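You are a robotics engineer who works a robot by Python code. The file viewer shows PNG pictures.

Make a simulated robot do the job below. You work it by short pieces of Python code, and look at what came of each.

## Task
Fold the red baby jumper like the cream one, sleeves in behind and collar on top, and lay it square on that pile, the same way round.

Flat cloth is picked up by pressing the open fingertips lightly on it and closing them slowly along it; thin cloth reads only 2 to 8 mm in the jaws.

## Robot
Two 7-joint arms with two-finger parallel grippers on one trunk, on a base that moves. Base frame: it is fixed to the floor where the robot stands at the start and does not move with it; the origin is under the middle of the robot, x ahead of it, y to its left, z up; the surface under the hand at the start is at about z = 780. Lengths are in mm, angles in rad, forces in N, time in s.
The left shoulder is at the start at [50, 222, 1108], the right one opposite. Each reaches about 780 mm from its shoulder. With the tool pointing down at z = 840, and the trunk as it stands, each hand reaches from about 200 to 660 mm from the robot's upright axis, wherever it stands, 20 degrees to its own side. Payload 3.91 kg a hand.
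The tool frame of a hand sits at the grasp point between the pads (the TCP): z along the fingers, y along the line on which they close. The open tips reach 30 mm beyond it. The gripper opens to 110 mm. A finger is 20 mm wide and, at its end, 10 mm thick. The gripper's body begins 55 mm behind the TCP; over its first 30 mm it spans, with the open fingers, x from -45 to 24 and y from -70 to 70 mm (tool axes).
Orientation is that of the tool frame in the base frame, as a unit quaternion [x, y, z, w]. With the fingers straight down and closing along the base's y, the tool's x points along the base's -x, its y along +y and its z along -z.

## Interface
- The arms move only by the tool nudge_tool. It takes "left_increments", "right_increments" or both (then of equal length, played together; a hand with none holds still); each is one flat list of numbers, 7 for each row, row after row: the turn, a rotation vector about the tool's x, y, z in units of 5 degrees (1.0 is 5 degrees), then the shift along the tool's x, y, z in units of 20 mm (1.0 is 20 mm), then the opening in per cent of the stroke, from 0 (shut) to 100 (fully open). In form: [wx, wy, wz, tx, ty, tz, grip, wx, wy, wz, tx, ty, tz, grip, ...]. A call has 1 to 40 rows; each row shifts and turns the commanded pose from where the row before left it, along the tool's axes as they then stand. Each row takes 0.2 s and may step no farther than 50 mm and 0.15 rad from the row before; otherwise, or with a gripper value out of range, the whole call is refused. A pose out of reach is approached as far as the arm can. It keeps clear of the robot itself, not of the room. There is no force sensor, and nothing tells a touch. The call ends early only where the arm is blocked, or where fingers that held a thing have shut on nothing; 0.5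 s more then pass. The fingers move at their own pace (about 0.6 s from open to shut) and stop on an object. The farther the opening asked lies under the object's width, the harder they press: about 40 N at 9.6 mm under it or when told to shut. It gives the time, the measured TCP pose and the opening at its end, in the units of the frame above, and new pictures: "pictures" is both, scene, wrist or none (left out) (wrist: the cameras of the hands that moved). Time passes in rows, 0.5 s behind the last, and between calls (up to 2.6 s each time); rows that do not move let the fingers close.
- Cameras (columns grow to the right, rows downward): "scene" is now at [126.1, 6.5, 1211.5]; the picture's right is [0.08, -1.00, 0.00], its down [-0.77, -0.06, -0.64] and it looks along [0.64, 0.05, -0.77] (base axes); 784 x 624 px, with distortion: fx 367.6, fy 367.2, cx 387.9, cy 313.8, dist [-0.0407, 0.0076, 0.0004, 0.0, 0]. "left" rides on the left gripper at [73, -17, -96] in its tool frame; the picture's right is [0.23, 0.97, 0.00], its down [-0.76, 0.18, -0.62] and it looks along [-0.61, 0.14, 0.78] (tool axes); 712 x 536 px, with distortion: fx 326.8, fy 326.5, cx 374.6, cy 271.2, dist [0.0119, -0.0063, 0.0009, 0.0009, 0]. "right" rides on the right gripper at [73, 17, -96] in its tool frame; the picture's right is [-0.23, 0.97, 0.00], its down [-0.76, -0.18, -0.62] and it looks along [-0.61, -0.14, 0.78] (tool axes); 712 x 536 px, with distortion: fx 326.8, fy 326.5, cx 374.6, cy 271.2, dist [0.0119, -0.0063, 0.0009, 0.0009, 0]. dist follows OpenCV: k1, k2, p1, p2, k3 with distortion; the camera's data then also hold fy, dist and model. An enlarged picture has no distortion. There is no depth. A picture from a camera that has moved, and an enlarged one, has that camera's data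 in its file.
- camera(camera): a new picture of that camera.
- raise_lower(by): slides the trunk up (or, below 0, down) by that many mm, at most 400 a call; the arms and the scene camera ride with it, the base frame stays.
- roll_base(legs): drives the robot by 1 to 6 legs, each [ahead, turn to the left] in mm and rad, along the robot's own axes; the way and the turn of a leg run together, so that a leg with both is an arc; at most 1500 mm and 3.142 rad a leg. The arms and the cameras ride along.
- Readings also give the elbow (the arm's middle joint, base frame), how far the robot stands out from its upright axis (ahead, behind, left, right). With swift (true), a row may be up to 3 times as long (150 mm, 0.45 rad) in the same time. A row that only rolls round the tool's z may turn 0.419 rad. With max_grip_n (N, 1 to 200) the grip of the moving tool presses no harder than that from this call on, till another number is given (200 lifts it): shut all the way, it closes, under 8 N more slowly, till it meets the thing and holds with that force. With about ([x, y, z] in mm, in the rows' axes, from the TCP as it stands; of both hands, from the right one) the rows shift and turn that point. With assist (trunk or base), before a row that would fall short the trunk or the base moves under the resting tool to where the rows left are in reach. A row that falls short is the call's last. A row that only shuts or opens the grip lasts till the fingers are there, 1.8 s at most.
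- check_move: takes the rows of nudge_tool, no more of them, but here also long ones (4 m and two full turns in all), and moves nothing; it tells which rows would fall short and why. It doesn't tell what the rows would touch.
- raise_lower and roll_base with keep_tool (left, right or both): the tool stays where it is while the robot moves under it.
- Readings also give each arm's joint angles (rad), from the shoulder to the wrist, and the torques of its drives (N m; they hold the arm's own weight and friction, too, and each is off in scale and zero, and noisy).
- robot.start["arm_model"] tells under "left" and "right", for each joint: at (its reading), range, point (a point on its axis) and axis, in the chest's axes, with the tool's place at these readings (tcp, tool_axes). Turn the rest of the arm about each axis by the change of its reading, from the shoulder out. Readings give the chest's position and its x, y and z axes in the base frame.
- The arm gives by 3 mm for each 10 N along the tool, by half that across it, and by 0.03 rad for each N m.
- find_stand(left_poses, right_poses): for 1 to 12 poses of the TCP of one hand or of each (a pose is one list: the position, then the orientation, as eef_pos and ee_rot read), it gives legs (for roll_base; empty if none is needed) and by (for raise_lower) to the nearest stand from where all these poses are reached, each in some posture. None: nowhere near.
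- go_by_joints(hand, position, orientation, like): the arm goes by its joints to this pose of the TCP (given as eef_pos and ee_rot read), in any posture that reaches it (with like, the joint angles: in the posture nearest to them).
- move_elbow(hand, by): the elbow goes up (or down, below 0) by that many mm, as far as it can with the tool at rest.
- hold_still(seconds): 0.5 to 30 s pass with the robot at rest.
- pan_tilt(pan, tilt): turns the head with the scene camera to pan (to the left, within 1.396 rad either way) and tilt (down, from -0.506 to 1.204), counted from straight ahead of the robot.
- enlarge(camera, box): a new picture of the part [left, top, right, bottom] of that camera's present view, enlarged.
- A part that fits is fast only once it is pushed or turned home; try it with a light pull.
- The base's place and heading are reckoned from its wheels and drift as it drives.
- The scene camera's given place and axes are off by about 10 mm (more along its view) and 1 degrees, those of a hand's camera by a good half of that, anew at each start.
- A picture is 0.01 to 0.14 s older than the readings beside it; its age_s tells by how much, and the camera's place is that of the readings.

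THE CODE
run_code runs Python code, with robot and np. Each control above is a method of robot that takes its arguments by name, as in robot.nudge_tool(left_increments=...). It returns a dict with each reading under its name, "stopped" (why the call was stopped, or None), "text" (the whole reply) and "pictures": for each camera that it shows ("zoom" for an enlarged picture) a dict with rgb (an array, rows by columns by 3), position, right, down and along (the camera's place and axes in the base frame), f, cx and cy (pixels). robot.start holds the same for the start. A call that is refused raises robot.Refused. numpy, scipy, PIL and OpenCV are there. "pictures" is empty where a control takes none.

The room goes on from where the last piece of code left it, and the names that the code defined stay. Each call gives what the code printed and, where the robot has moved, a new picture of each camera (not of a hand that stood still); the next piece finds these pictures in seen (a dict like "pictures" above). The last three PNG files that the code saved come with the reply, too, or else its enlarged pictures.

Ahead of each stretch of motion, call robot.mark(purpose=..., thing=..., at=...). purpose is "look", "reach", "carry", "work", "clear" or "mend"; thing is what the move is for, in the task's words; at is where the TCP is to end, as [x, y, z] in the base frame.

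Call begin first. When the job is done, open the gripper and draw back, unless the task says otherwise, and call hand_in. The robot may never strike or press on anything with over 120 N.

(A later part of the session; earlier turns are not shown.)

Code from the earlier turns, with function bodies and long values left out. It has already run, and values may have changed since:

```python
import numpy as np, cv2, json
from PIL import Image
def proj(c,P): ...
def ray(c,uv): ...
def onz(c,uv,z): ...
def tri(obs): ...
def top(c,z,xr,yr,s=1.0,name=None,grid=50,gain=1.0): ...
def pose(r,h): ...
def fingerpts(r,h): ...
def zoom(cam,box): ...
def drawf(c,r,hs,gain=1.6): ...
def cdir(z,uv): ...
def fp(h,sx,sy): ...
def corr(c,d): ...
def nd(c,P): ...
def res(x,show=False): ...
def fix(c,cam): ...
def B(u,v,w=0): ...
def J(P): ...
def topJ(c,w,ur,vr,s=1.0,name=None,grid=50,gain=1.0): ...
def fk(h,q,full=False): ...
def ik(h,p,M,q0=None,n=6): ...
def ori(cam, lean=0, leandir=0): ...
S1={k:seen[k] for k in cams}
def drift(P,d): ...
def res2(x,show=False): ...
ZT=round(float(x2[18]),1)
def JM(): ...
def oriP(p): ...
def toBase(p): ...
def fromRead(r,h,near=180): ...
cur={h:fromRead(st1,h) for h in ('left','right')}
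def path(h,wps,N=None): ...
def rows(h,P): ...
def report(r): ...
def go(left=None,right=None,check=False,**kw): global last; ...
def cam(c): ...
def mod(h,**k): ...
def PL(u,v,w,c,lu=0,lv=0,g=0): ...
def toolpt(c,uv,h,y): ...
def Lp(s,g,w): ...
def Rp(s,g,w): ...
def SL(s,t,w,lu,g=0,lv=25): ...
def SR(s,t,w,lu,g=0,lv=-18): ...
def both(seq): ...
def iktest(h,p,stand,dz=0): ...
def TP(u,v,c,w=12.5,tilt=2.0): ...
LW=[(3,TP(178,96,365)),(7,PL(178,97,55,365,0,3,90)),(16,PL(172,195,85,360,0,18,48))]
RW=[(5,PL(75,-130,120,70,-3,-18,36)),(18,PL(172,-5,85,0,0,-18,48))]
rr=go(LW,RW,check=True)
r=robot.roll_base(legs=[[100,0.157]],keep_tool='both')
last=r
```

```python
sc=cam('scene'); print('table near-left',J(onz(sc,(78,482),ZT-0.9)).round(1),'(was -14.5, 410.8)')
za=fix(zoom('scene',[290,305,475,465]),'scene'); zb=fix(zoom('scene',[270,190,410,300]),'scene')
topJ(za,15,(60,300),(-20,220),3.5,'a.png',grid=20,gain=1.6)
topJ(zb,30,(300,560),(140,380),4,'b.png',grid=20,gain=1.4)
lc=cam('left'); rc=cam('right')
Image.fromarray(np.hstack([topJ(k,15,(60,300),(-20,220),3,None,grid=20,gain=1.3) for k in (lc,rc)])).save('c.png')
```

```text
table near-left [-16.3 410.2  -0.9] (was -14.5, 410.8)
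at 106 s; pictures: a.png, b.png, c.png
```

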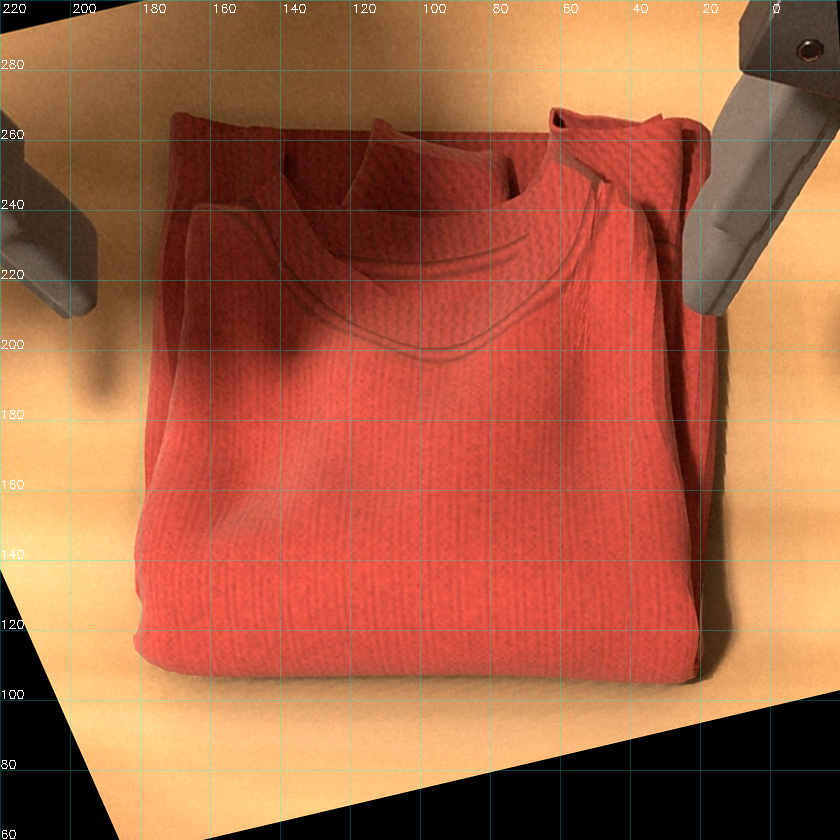

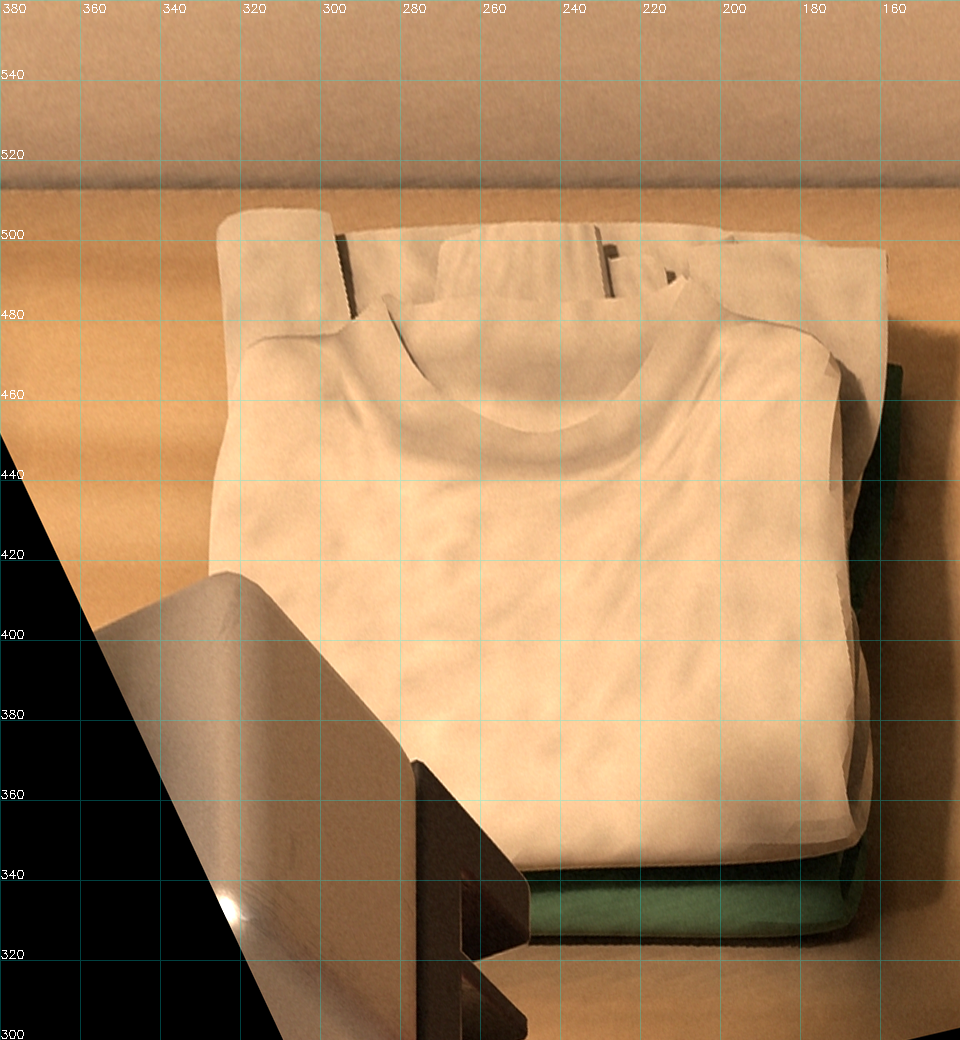

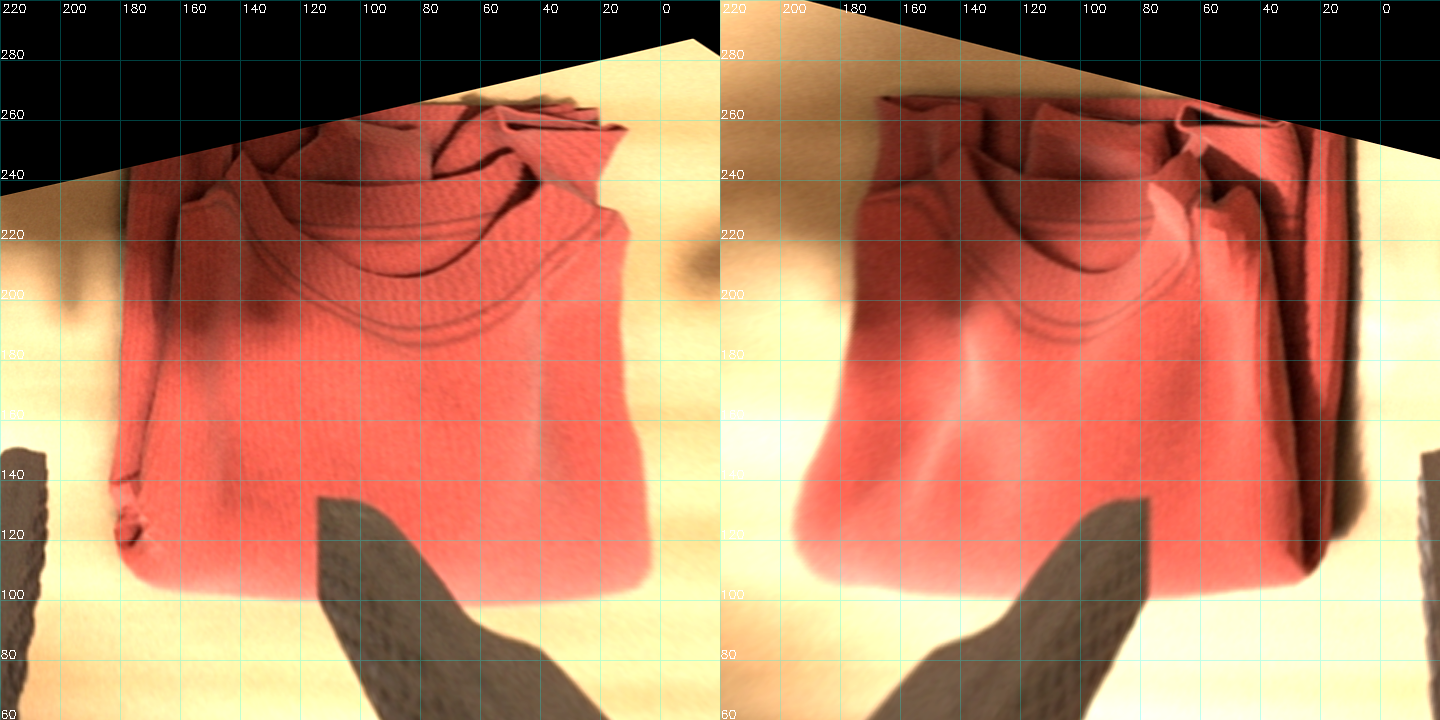

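```python
for h in cur: 
    g=cur[h][6]; cur[h]=fromRead(last,h,cur[h][3]); cur[h][6]=g
UP=185
LW=[(6,PL(UP,171,40,360,0,20,46)),(11,PL(UP,164.6,14.4,360,0,20,46))]
RW=[(6,PL(UP,23,40,0,0,-20,50)),(11,PL(UP,31.5,15.1,0,0,-20,50))]
rr=go(LW,RW,check=True)
if 'every row' in rr['text']:
    robot.mark(purpose='reach',thing='sides of the folded red jumper',at=B(UP,175,42).round().tolist())
    r=go(LW,RW)
    a=zoom('left',[200,60,560,330]); b=zoom('right',[200,60,560,330]); c=zoom('scene',[270,300,490,470])
```

```text
every row is in reach
left [184.7 164.5  14.4 359.9  -0.   19.9  45.1] err [-0.3 -0.1 -0.  -0.1 -0.  -0.1 -0.9] 
   q [1.616, 0.756, -2.007, 1.955, -1.478, 0.892, 0.941] tq [11.5, 0.17, 4.92, 0.08, 0.16, -0.29, -0.07] elb [ 37. 461. 332.]
right [185.   31.7  15.5  -0.1   0.1 -19.7  48.8] err [-0.   0.2  0.4 -0.1  0.1  0.3 -1.2] 
   q [1.758, 0.517, -2.175, 2.065, -1.73, 0.702, 1.728] tq [9.14, -0.1, 6.67, -0.21, -0.19, -0.33, 0.09] elb [ 195. -292.  368.]
stopped None chest [-172.6    8.   330.3] t 108.9
at 109 s; pictures: scene, right, left, 211_zoom.png, 212_zoom.png, 213_zoom.png
```

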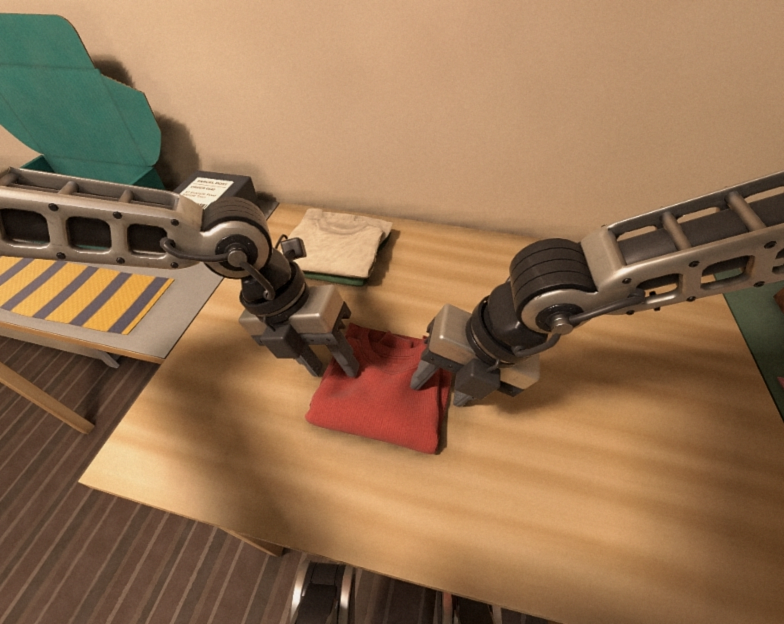

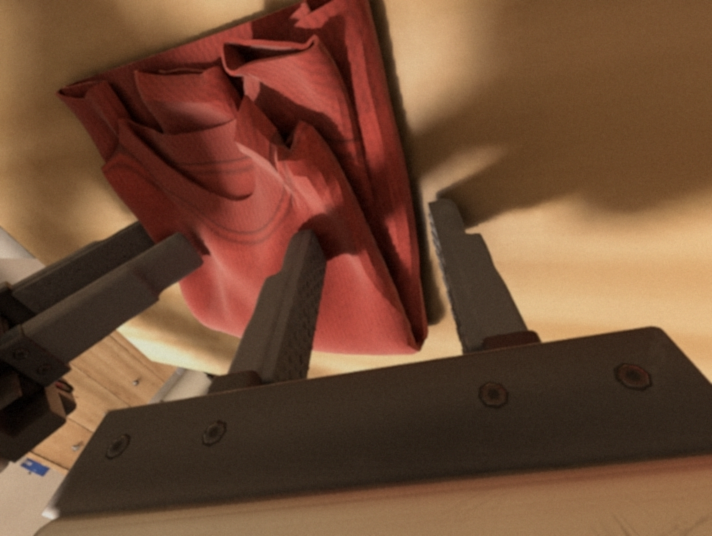

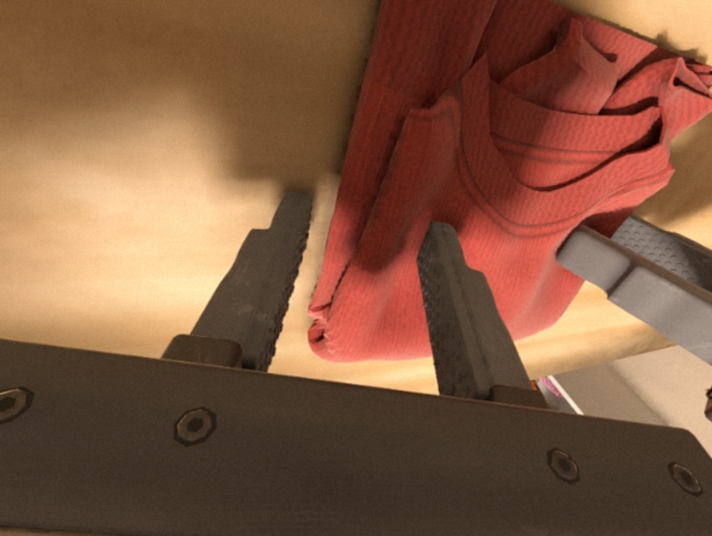

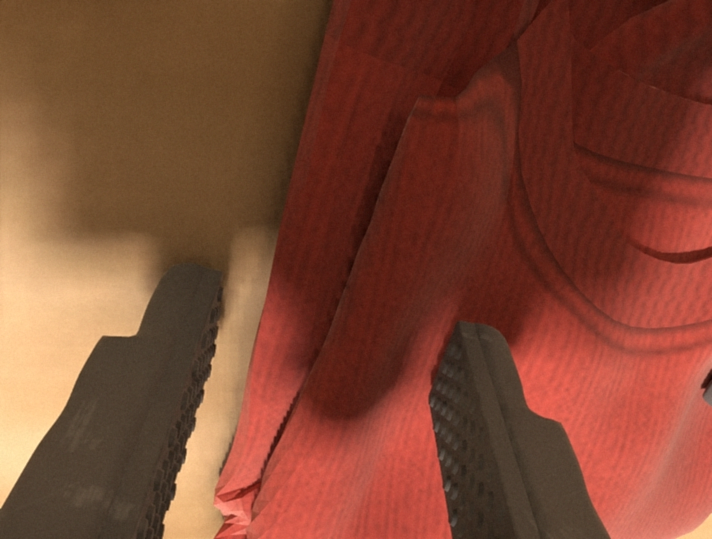

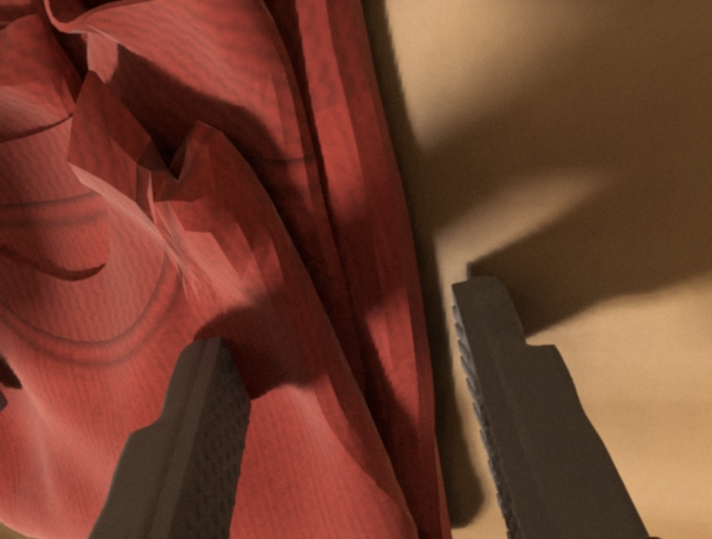

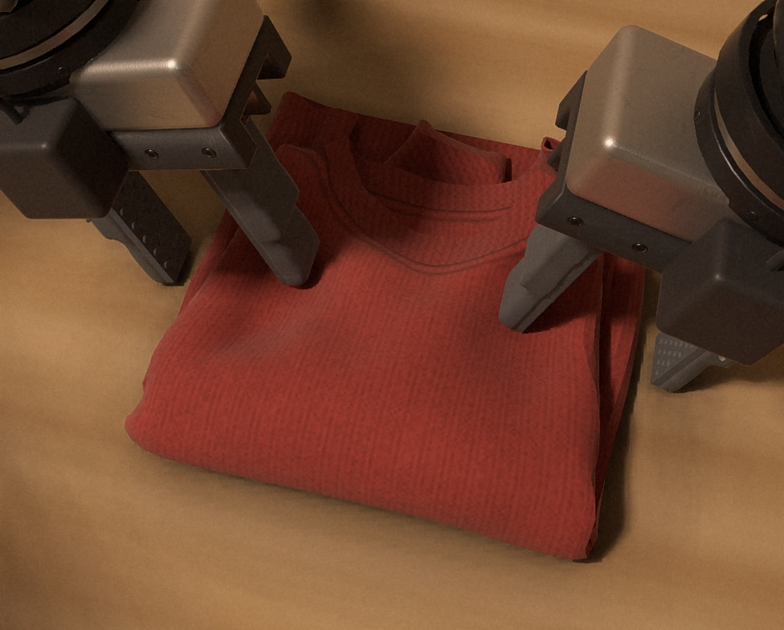

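```python
def Lq(v,w,g): return PL(UP,v,w,360,0,20,g)
def Rq(v,w,g): return PL(UP,v,w,0,0,-20,g)
LW=[(1,Lq(164,12.0,46)),(2,Lq(162.5,11.3,46)),(4,Lq(158.5,9.8,38)),(6,Lq(154.5,8.3,29)),(8,Lq(151,7.4,20)),(9,Lq(149.5,7.6,15)),(10,Lq(148.6,7.8,0)),(12,Lq(148.6,8.2,0))]
RW=[(1,Rq(32,12.6,50)),(2,Rq(33.5,12,50)),(4,Rq(37.8,10.4,41)),(6,Rq(42,9.1,32)),(8,Rq(46,9.6,23)),(9,Rq(47.6,10,18)),(10,Rq(48.4,10.4,0)),(12,Rq(48.4,10.8,0))]
r=go(LW,RW)
a=zoom('left',[220,60,560,330]); b=zoom('right',[200,60,540,330]); c=zoom('scene',[270,300,490,470])
```

```text
left [184.9 147.6   9.1 359.9   0.1  20.2   8.5] err [-0.1 -1.   0.9 -0.1  0.1  0.2  8.5] 
   q [1.597, 0.705, -2.002, 1.943, -1.501, 0.874, 0.986] tq [10.75, -0.74, 3.9, 0.64, 0.01, -0.17, 0.0] elb [ 48. 450. 328.]
right [184.8  49.1  12.5   0.2  -0.  -20.4   7.8] err [-0.2  0.7  1.7  0.2 -0.  -0.4  7.8] 
   q [1.731, 0.464, -2.154, 2.028, -1.742, 0.702, 1.752] tq [8.6, 0.11, 4.92, -0.28, -0.13, -0.09, 0.06] elb [ 200. -277.  363.]
stopped None chest [-172.9    8.   330.3] t 112.3
at 112 s; pictures: scene, right, left, 216_zoom.png, 217_zoom.png, 218_zoom.png
```

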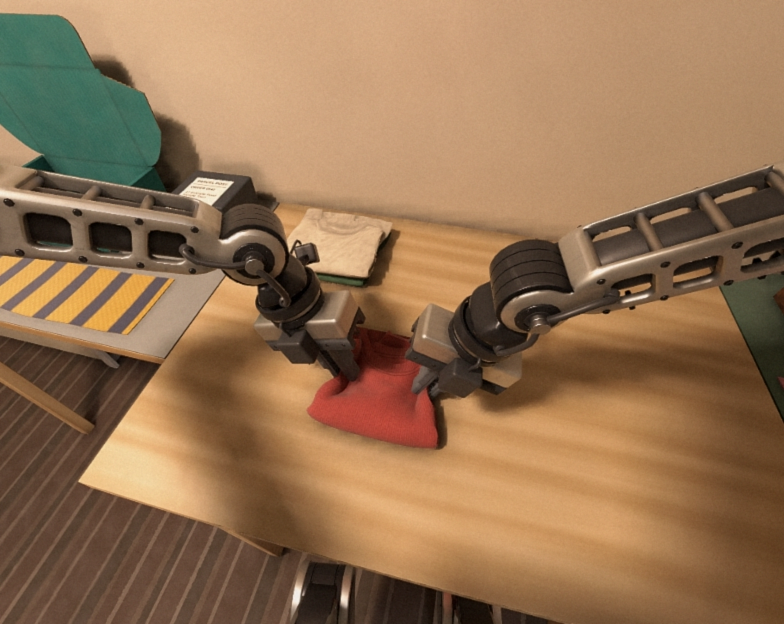

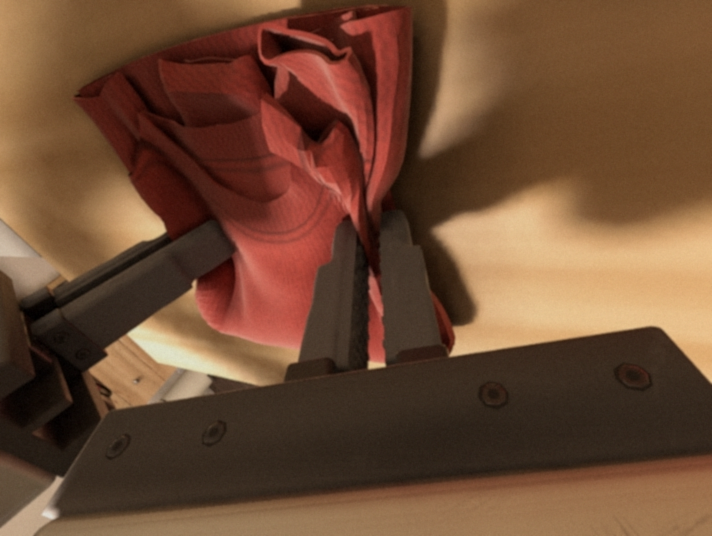

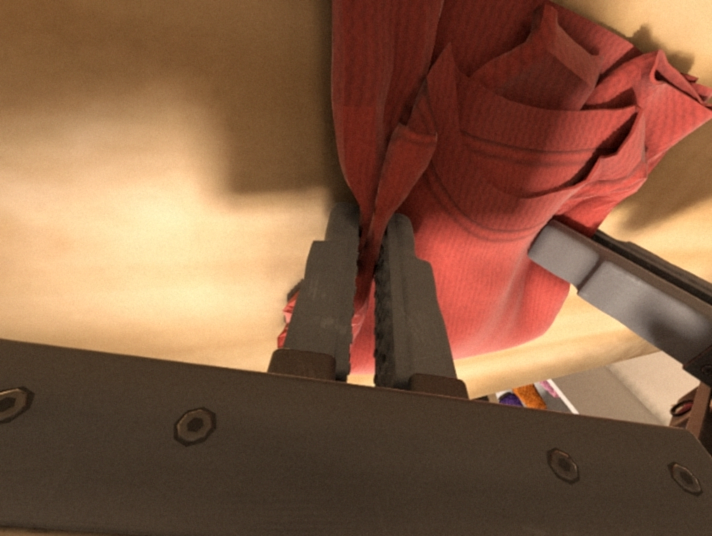

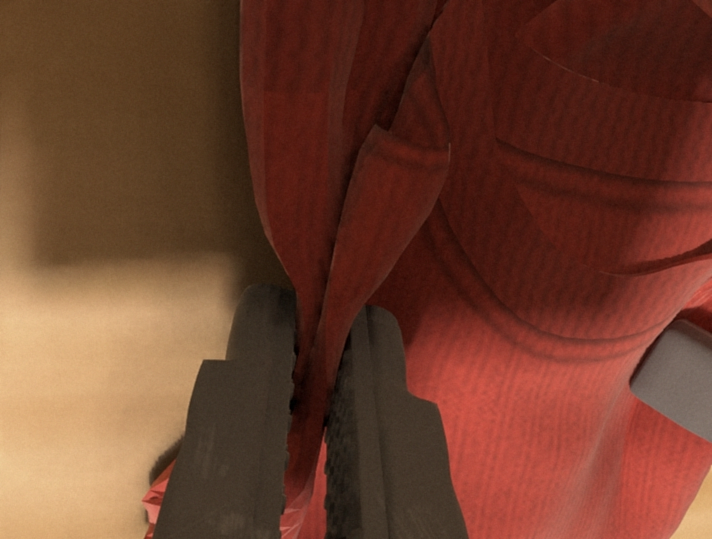

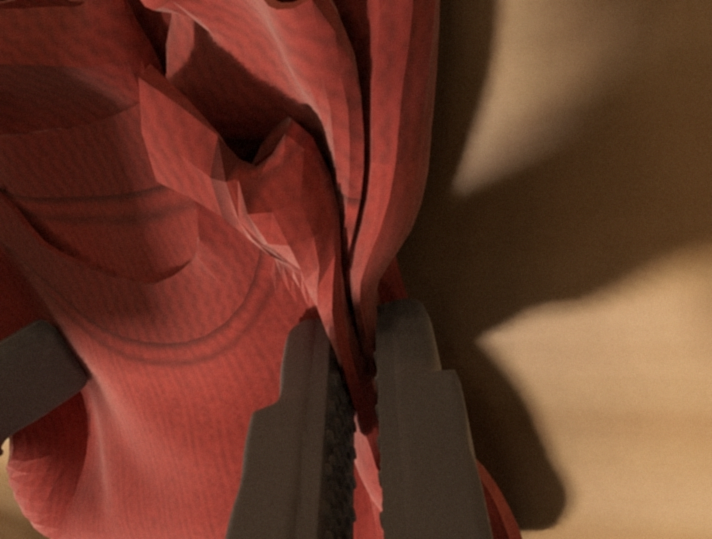

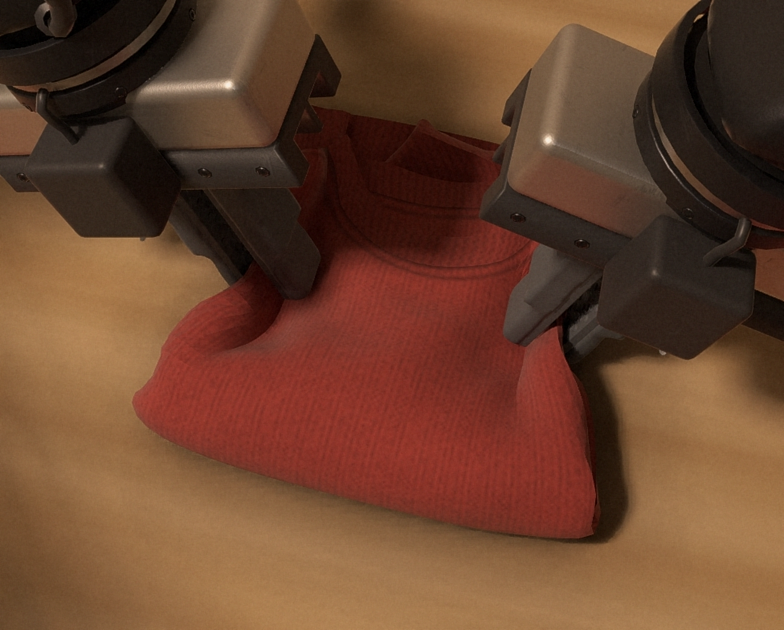

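```python
def hold(du,dv,w,lu=0,lv=20,sp=0,g=0,yaw=0):
    c=np.array([UP+du,98.5+dv]); t=np.array([-np.sin(np.radians(yaw)),np.cos(np.radians(yaw))])
    return PL(*(c+(50+sp)*t),w,360+yaw,lu,lv,g),PL(*(c-(50+sp)*t),w+2.5,yaw,lu,-lv,g)
def two(seq): return [(n,hold(*a)[0]) for n,a in seq],[(n,hold(*a)[1]) for n,a in seq]
LW,RW=two([(5,(2,1,35,-2,23,1)),(12,(18,12,95,-8,27,2))])
rr=go(LW,RW,check=True)
if 'every row' in rr['text']:
    robot.mark(purpose='carry',thing='folded red jumper',at=B(412,310,80).round().tolist())
    r=go(LW,RW)
    c=zoom('scene',[220,230,480,450])
```

```text
every row is in reach
left [203.  162.8  95.3 359.8  -7.6  26.9   8.5] err [ 0.   0.3  0.3 -0.2  0.4 -0.1  8.5] 
   q [1.73, 0.892, -1.901, 2.054, -1.389, 0.883, 0.894] tq [10.84, -0.36, 5.04, -0.57, 0.1, -0.44, -0.05] elb [  3. 484. 355.]
right [203.1  58.1  97.7   0.1  -8.1 -27.2   7.8] err [ 0.1 -0.4  0.2  0.1 -0.1 -0.2  7.8] 
   q [1.89, 0.576, -2.054, 2.169, -1.787, 0.73, 1.84] tq [9.36, -0.18, 7.23, -1.06, -0.24, -0.5, 0.05] elb [ 182. -309.  402.]
stopped None chest [-172.6    7.9  329.5] t 115.2
at 115 s; pictures: scene, right, left, 222_zoom.png
```

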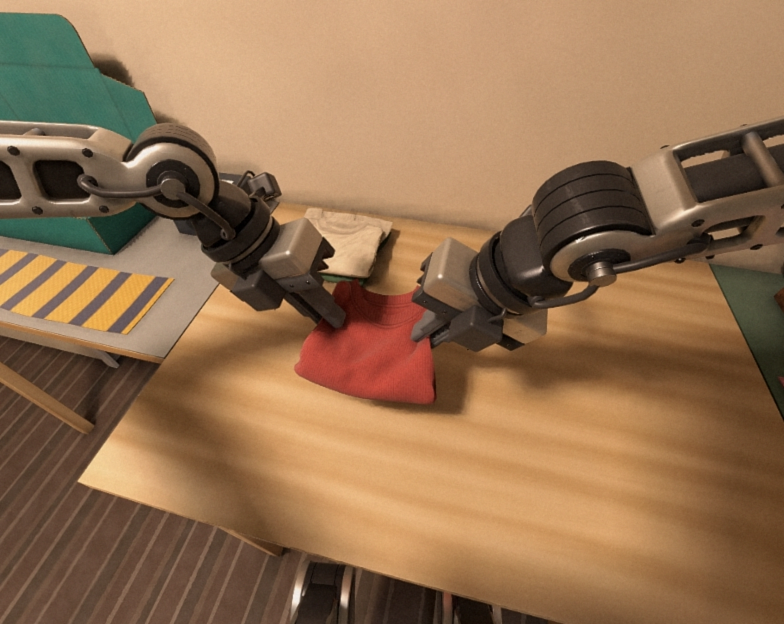

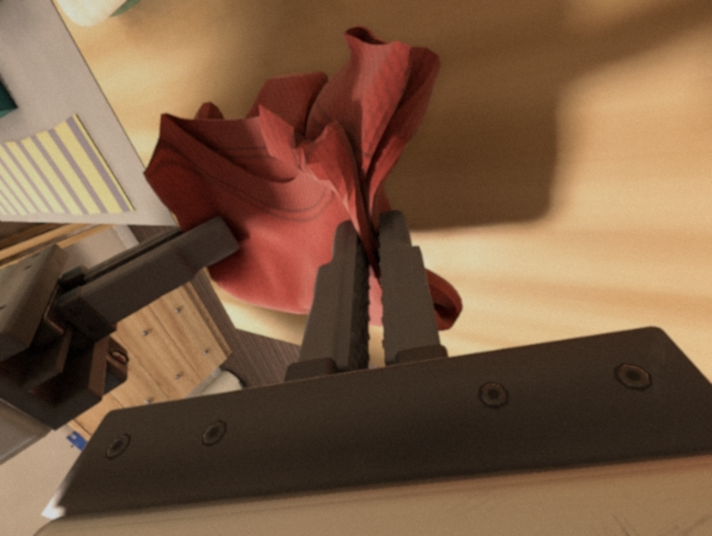

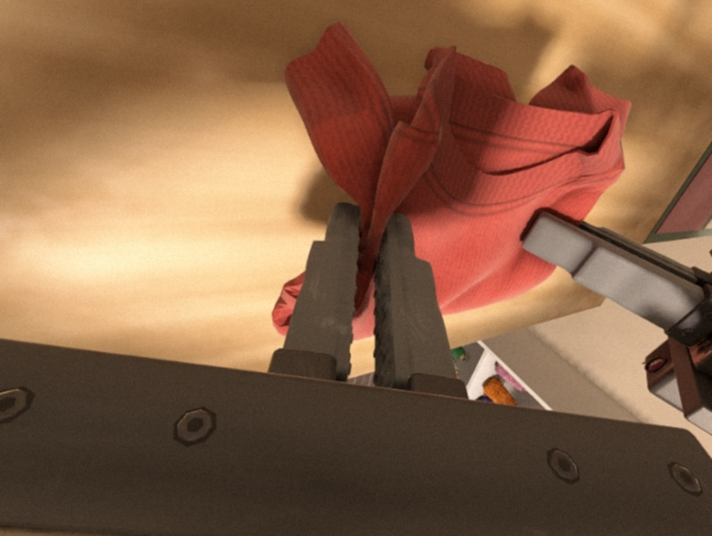

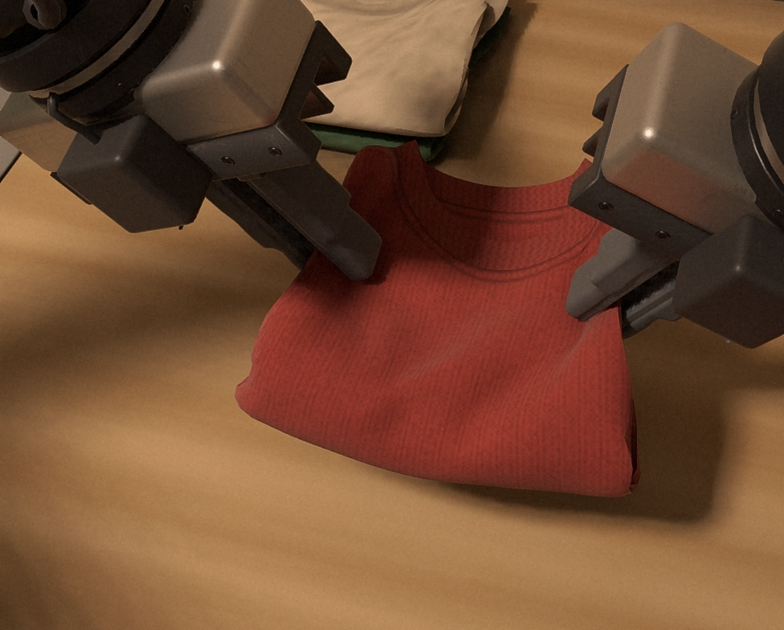

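```python
zl=fix(zoom('left',[260,0,660,300]),'left'); zr=fix(zoom('right',[110,0,510,300]),'right')
Image.fromarray(np.clip(np.hstack([zl['rgb'],zr['rgb']])*1.4,0,255).astype(np.uint8)).save('c.png')
lc=fix(seen['left'],'left'); rc=fix(seen['right'],'right'); sc=fix(seen['scene'],'scene')
print(J(lc['position']).round(),J(rc['position']).round())
for n,o in [('L hem corner',[(lc,(336,22)),(rc,(208,102))]),('cuff a',[(lc,(456,48)),(rc,(266,81))]),('cuff b',[(lc,(505,70)),(rc,(326,72))]),('R cuff',[(lc,(573,66)),(rc,(346,31))]),('L collar tip',[(lc,(450,49)),(rc,(162,114))]),('fold L',[(lc,(274,322)),(sc,(295,371))]),('fold R',[(rc,(455,322)),(sc,(435,402))])]:
    P,e_=tri(o); print(n,J(P).round(),e_)
```

```text
[256. 227. 198.] [263. -15. 207.]
L hem corner [269. 173.  65.] [[0.2, -1.9], [0.5, 1.0]]
cuff a [272. 120.  68.] [[-0.1, 0.3], [-0.1, -0.2]]
cuff b [269.  85.  65.] [[-0.5, 1.3], [-0.4, -1.4]]
R cuff [278.  60.  82.] [[0.9, -1.6], [0.6, 2.2]]
L collar tip [267. 153. 106.] [[1.2, -3.9], [1.3, 2.2]]
fold L [142. 192.  72.] [[-1.0, 0.7], [0.5, -0.0]]
fold R [140.  33.  75.] [[2.5, 0.7], [-1.1, -0.6]]
at 117 s; pictures: c.png
```

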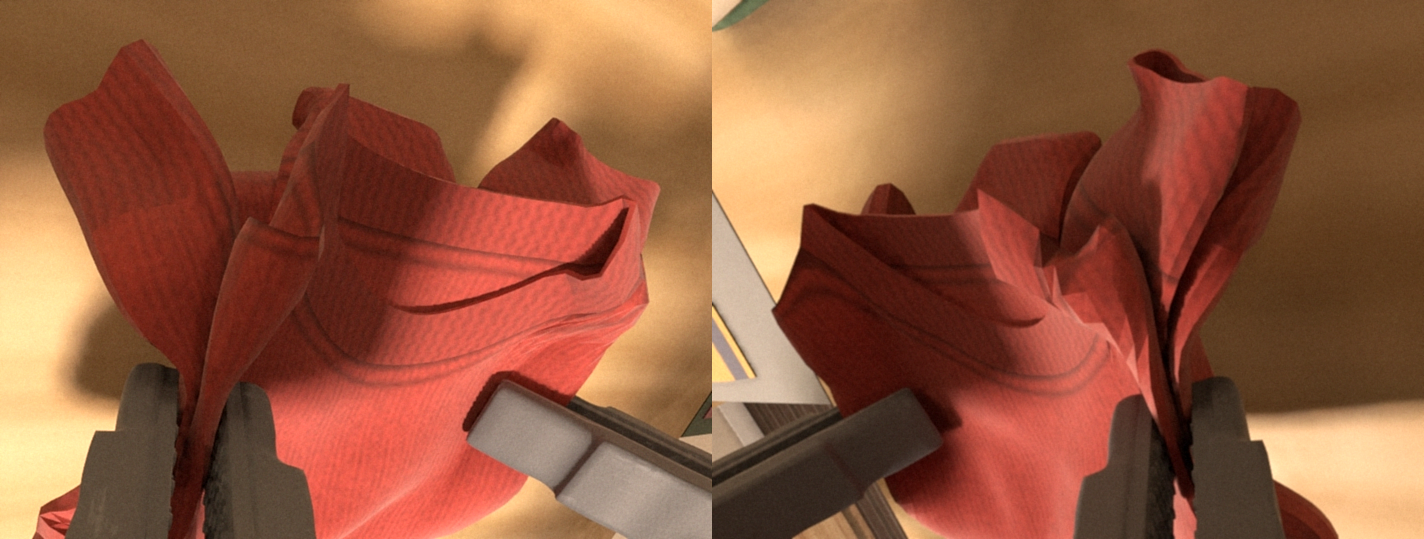

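```python
s1=fix(S1['scene'],'scene')
print('black box',J(onz(s1,(196,226),ZT)).round(),J(onz(s1,(200,165),ZT+60)).round())
d=ray(zl,(255,172)); 
for w in (20,30,40,50): print(w,J(onz(zl,(255,172),ZT+w)).round())
seq=[(5,(50,35,120,-10,27,2)),(14,(190,120,126,-12,28,2)),(22,(264,145,118,-13,28,2))]
seq2=[(28,(258,145,92,-11,30,2)),(34,(243,145,66,-6,33,3)),(38,(234,145,53,-3,36,4))]
LW,RW=two(seq+seq2)
rr=go(LW,RW,check=True)
```

```text
black box [419. 431.   0.] [545. 452.  60.]
20 [249. 109.  20.]
30 [249. 116.  30.]
40 [250. 123.  40.]
50 [250. 129.  50.]
left hand would fall short: row 28, 30, 32, 34, 36 (row 28: the arm is stretched; short by 4.0 mm and 0.017 rad; no clear posture reaches the last pose from here; it does with the base 100.0 mm ahead and 0.0 to the left; it does with the tool turned by [0.314, -0.349, 0.227] rad about the base axes; with assist the robot looks for a place from which the rows are in reach)
at 117 s; pictures: scene
```

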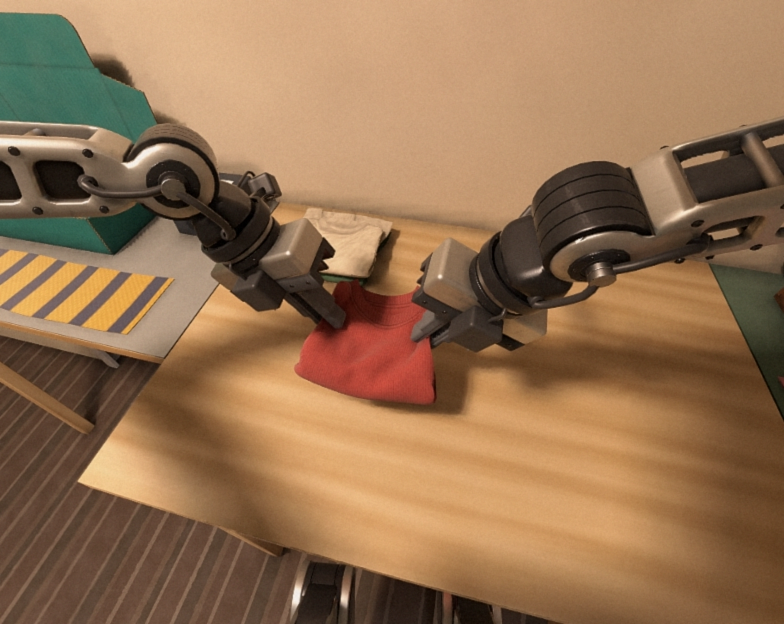

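```python
seq=[(5,(50,35,120,-11,27,2)),(14,(190,120,126,-14,27,2)),(22,(262,145,116,-16,27,2))]
seq2=[(28,(256,145,90,-16,28,2)),(34,(243,145,66,-14,29,3)),(38,(234,145,53,-13,30,4))]
LW,RW=two(seq+seq2)
rr=go(LW,RW,check=True)
for p,h in ((LW[-1][1],'left'),(LW[-3][1],'left'),(RW[-1][1],'right')): print(iktest(h,p,(-172.6,8,9.25)))
```

```text
every row is in reach
(np.float64(0.001178845122566807), array([ 1.41768697,  0.48400248, -1.60863675,  0.68289652, -1.01893216,  1.18484304, -0.11720352]))
(np.float64(0.0013056745259381242), array([ 1.48711429,  0.4458983 , -1.61155879,  0.64585766, -1.04586755,  1.19083987, -0.08706867]))
(np.float64(0.0009203430123283895), array([ 1.50865474,  0.02967756, -1.82936945,  0.87752443, -1.32746637,  0.77009169,  0.93900549]))
at 117 s; pictures: scene
```

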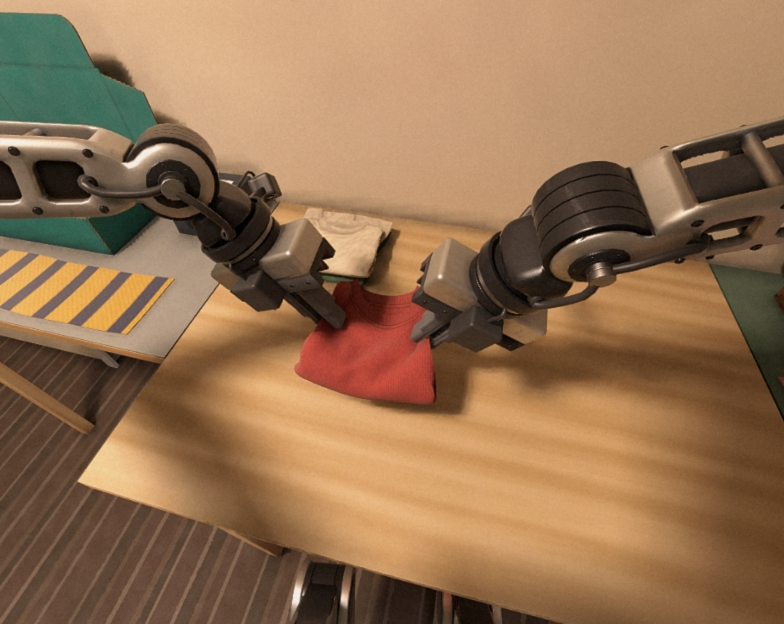

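```python
seq=[(5,(45,32,125,-11,27,2)),(14,(190,120,131,-14,27,2)),(23,(264,145,114,-16,27,2))]
LW,RW=two(seq)
r=go(LW,RW)
c=zoom('scene',[230,140,440,310])
zl=fix(zoom('left',[240,0,700,350]),'left'); zr=fix(zoom('right',[80,0,540,350]),'right')
Image.fromarray(np.clip(np.hstack([zl['rgb'],zr['rgb']])*1.3,0,255).astype(np.uint8)).save('c.png')
Image.fromarray(np.clip(c['rgb']*1.5,0,255).astype(np.uint8)).save('b.png')
```

```text
left [449.1 294.8 113.9 360.  -15.9  27.1   8.5] err [ 0.1 -0.7 -0.1  0.   0.1  0.1  8.5] 
   q [1.548, 0.401, -1.66, 0.578, -1.007, 1.234, -0.089] tq [17.03, 0.09, 3.25, -0.74, 0.45, -0.24, -0.06] elb [103. 377. 320.]
right [448.6 191.7 117.3   0.3 -15.7 -27.2   7.8] err [-0.4  0.2  0.8  0.3  0.3 -0.2  7.8] 
   q [1.604, -0.052, -1.789, 0.71, -1.292, 0.911, 0.869] tq [13.75, 0.13, 5.51, -1.55, 0.04, -0.55, 0.08] elb [ 200. -121.  334.]
stopped None chest [-172.5    8.   328.9] t 121.8
at 122 s; pictures: scene, right, left, c.png, b.png
```

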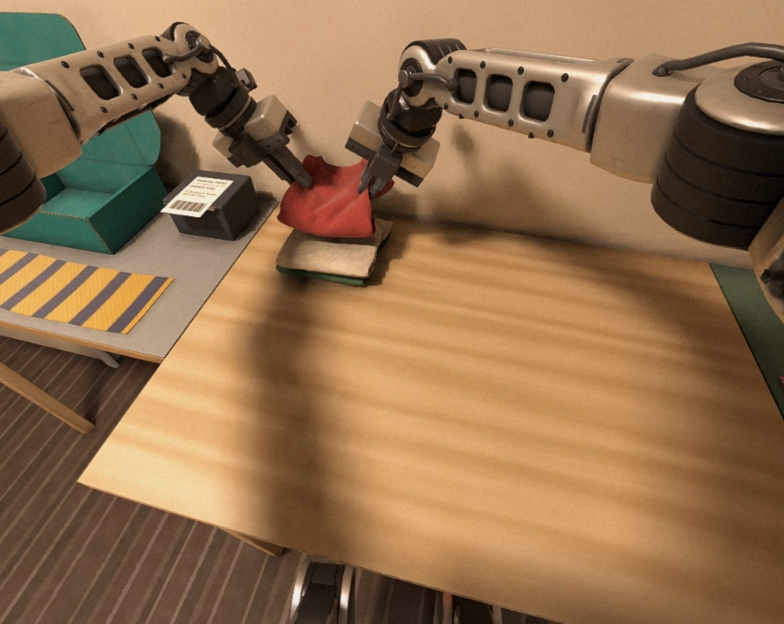

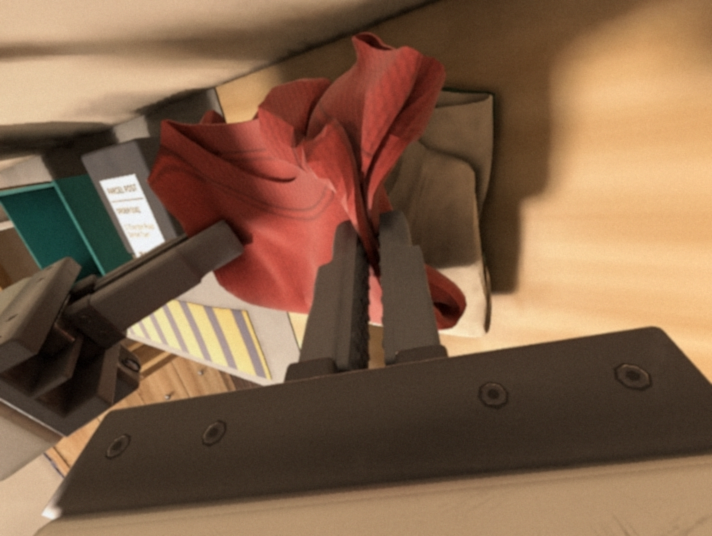

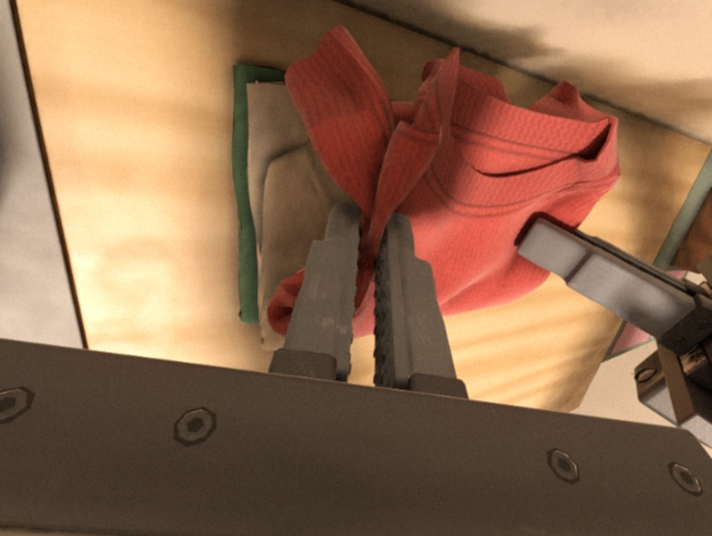

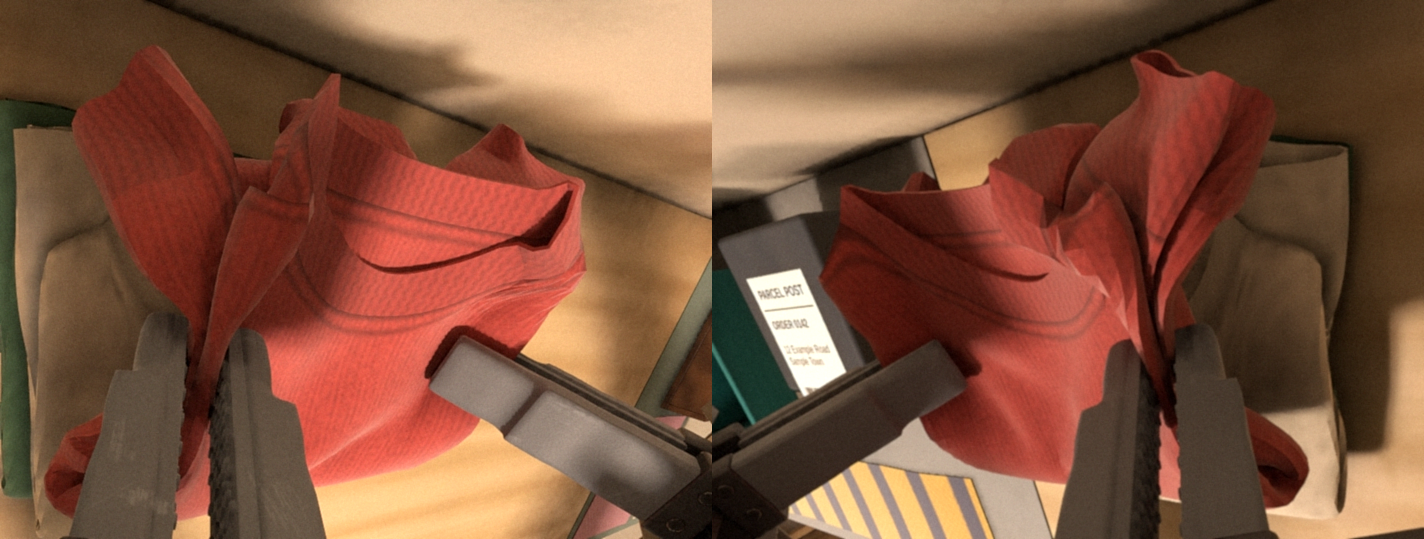

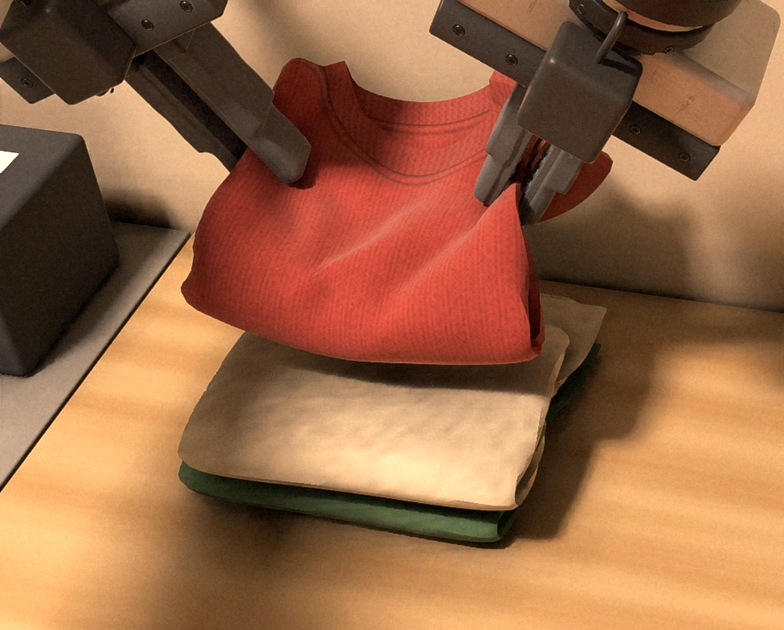

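```python
seq=[(4,(261,145,96,-14,27,2.5)),(9,(246,145,76,-12,28,3)),(13,(235,145,63,-11,29,3.5))]
LW,RW=two(seq)
rr=go(LW,RW,check=True)
if 'every row' in rr['text']:
    r=go(LW,RW)
    c=zoom('scene',[240,160,430,310])
    Image.fromarray(np.clip(c['rgb']*1.5,0,255).astype(np.uint8)).save('b.png')
    lc=fix(seen['left'],'left'); rc=fix(seen['right'],'right')
    Image.fromarray(np.hstack([topJ(k,40,(310,540),(130,360),2.6,None,grid=20,gain=1.3) for k in (fix(c,'scene'),lc,rc)])).save('c.png')
```

```text
every row is in reach
left [420.2 295.8  63.5 359.9 -10.8  29.    8.5] err [ 0.2 -1.2  0.5 -0.1  0.2  0.   8.5] 
   q [1.459, 0.436, -1.655, 0.613, -0.991, 1.248, -0.117] tq [15.87, 1.14, 2.8, -0.56, 0.16, 0.06, -0.05] elb [ 96. 386. 296.]
right [420.4 190.5  66.8   0.2 -11.  -29.5   7.8] err [ 0.4  0.5  1.3  0.2 -0.  -0.5  7.8] 
   q [1.517, 0.007, -1.791, 0.817, -1.288, 0.845, 0.885] tq [12.03, -0.44, 5.21, -0.82, 0.28, 0.03, 0.01] elb [ 203. -138.  308.]
stopped None chest [-172.7    7.9  329. ] t 125.3
at 125 s; pictures: scene, right, left, b.png, c.png
```

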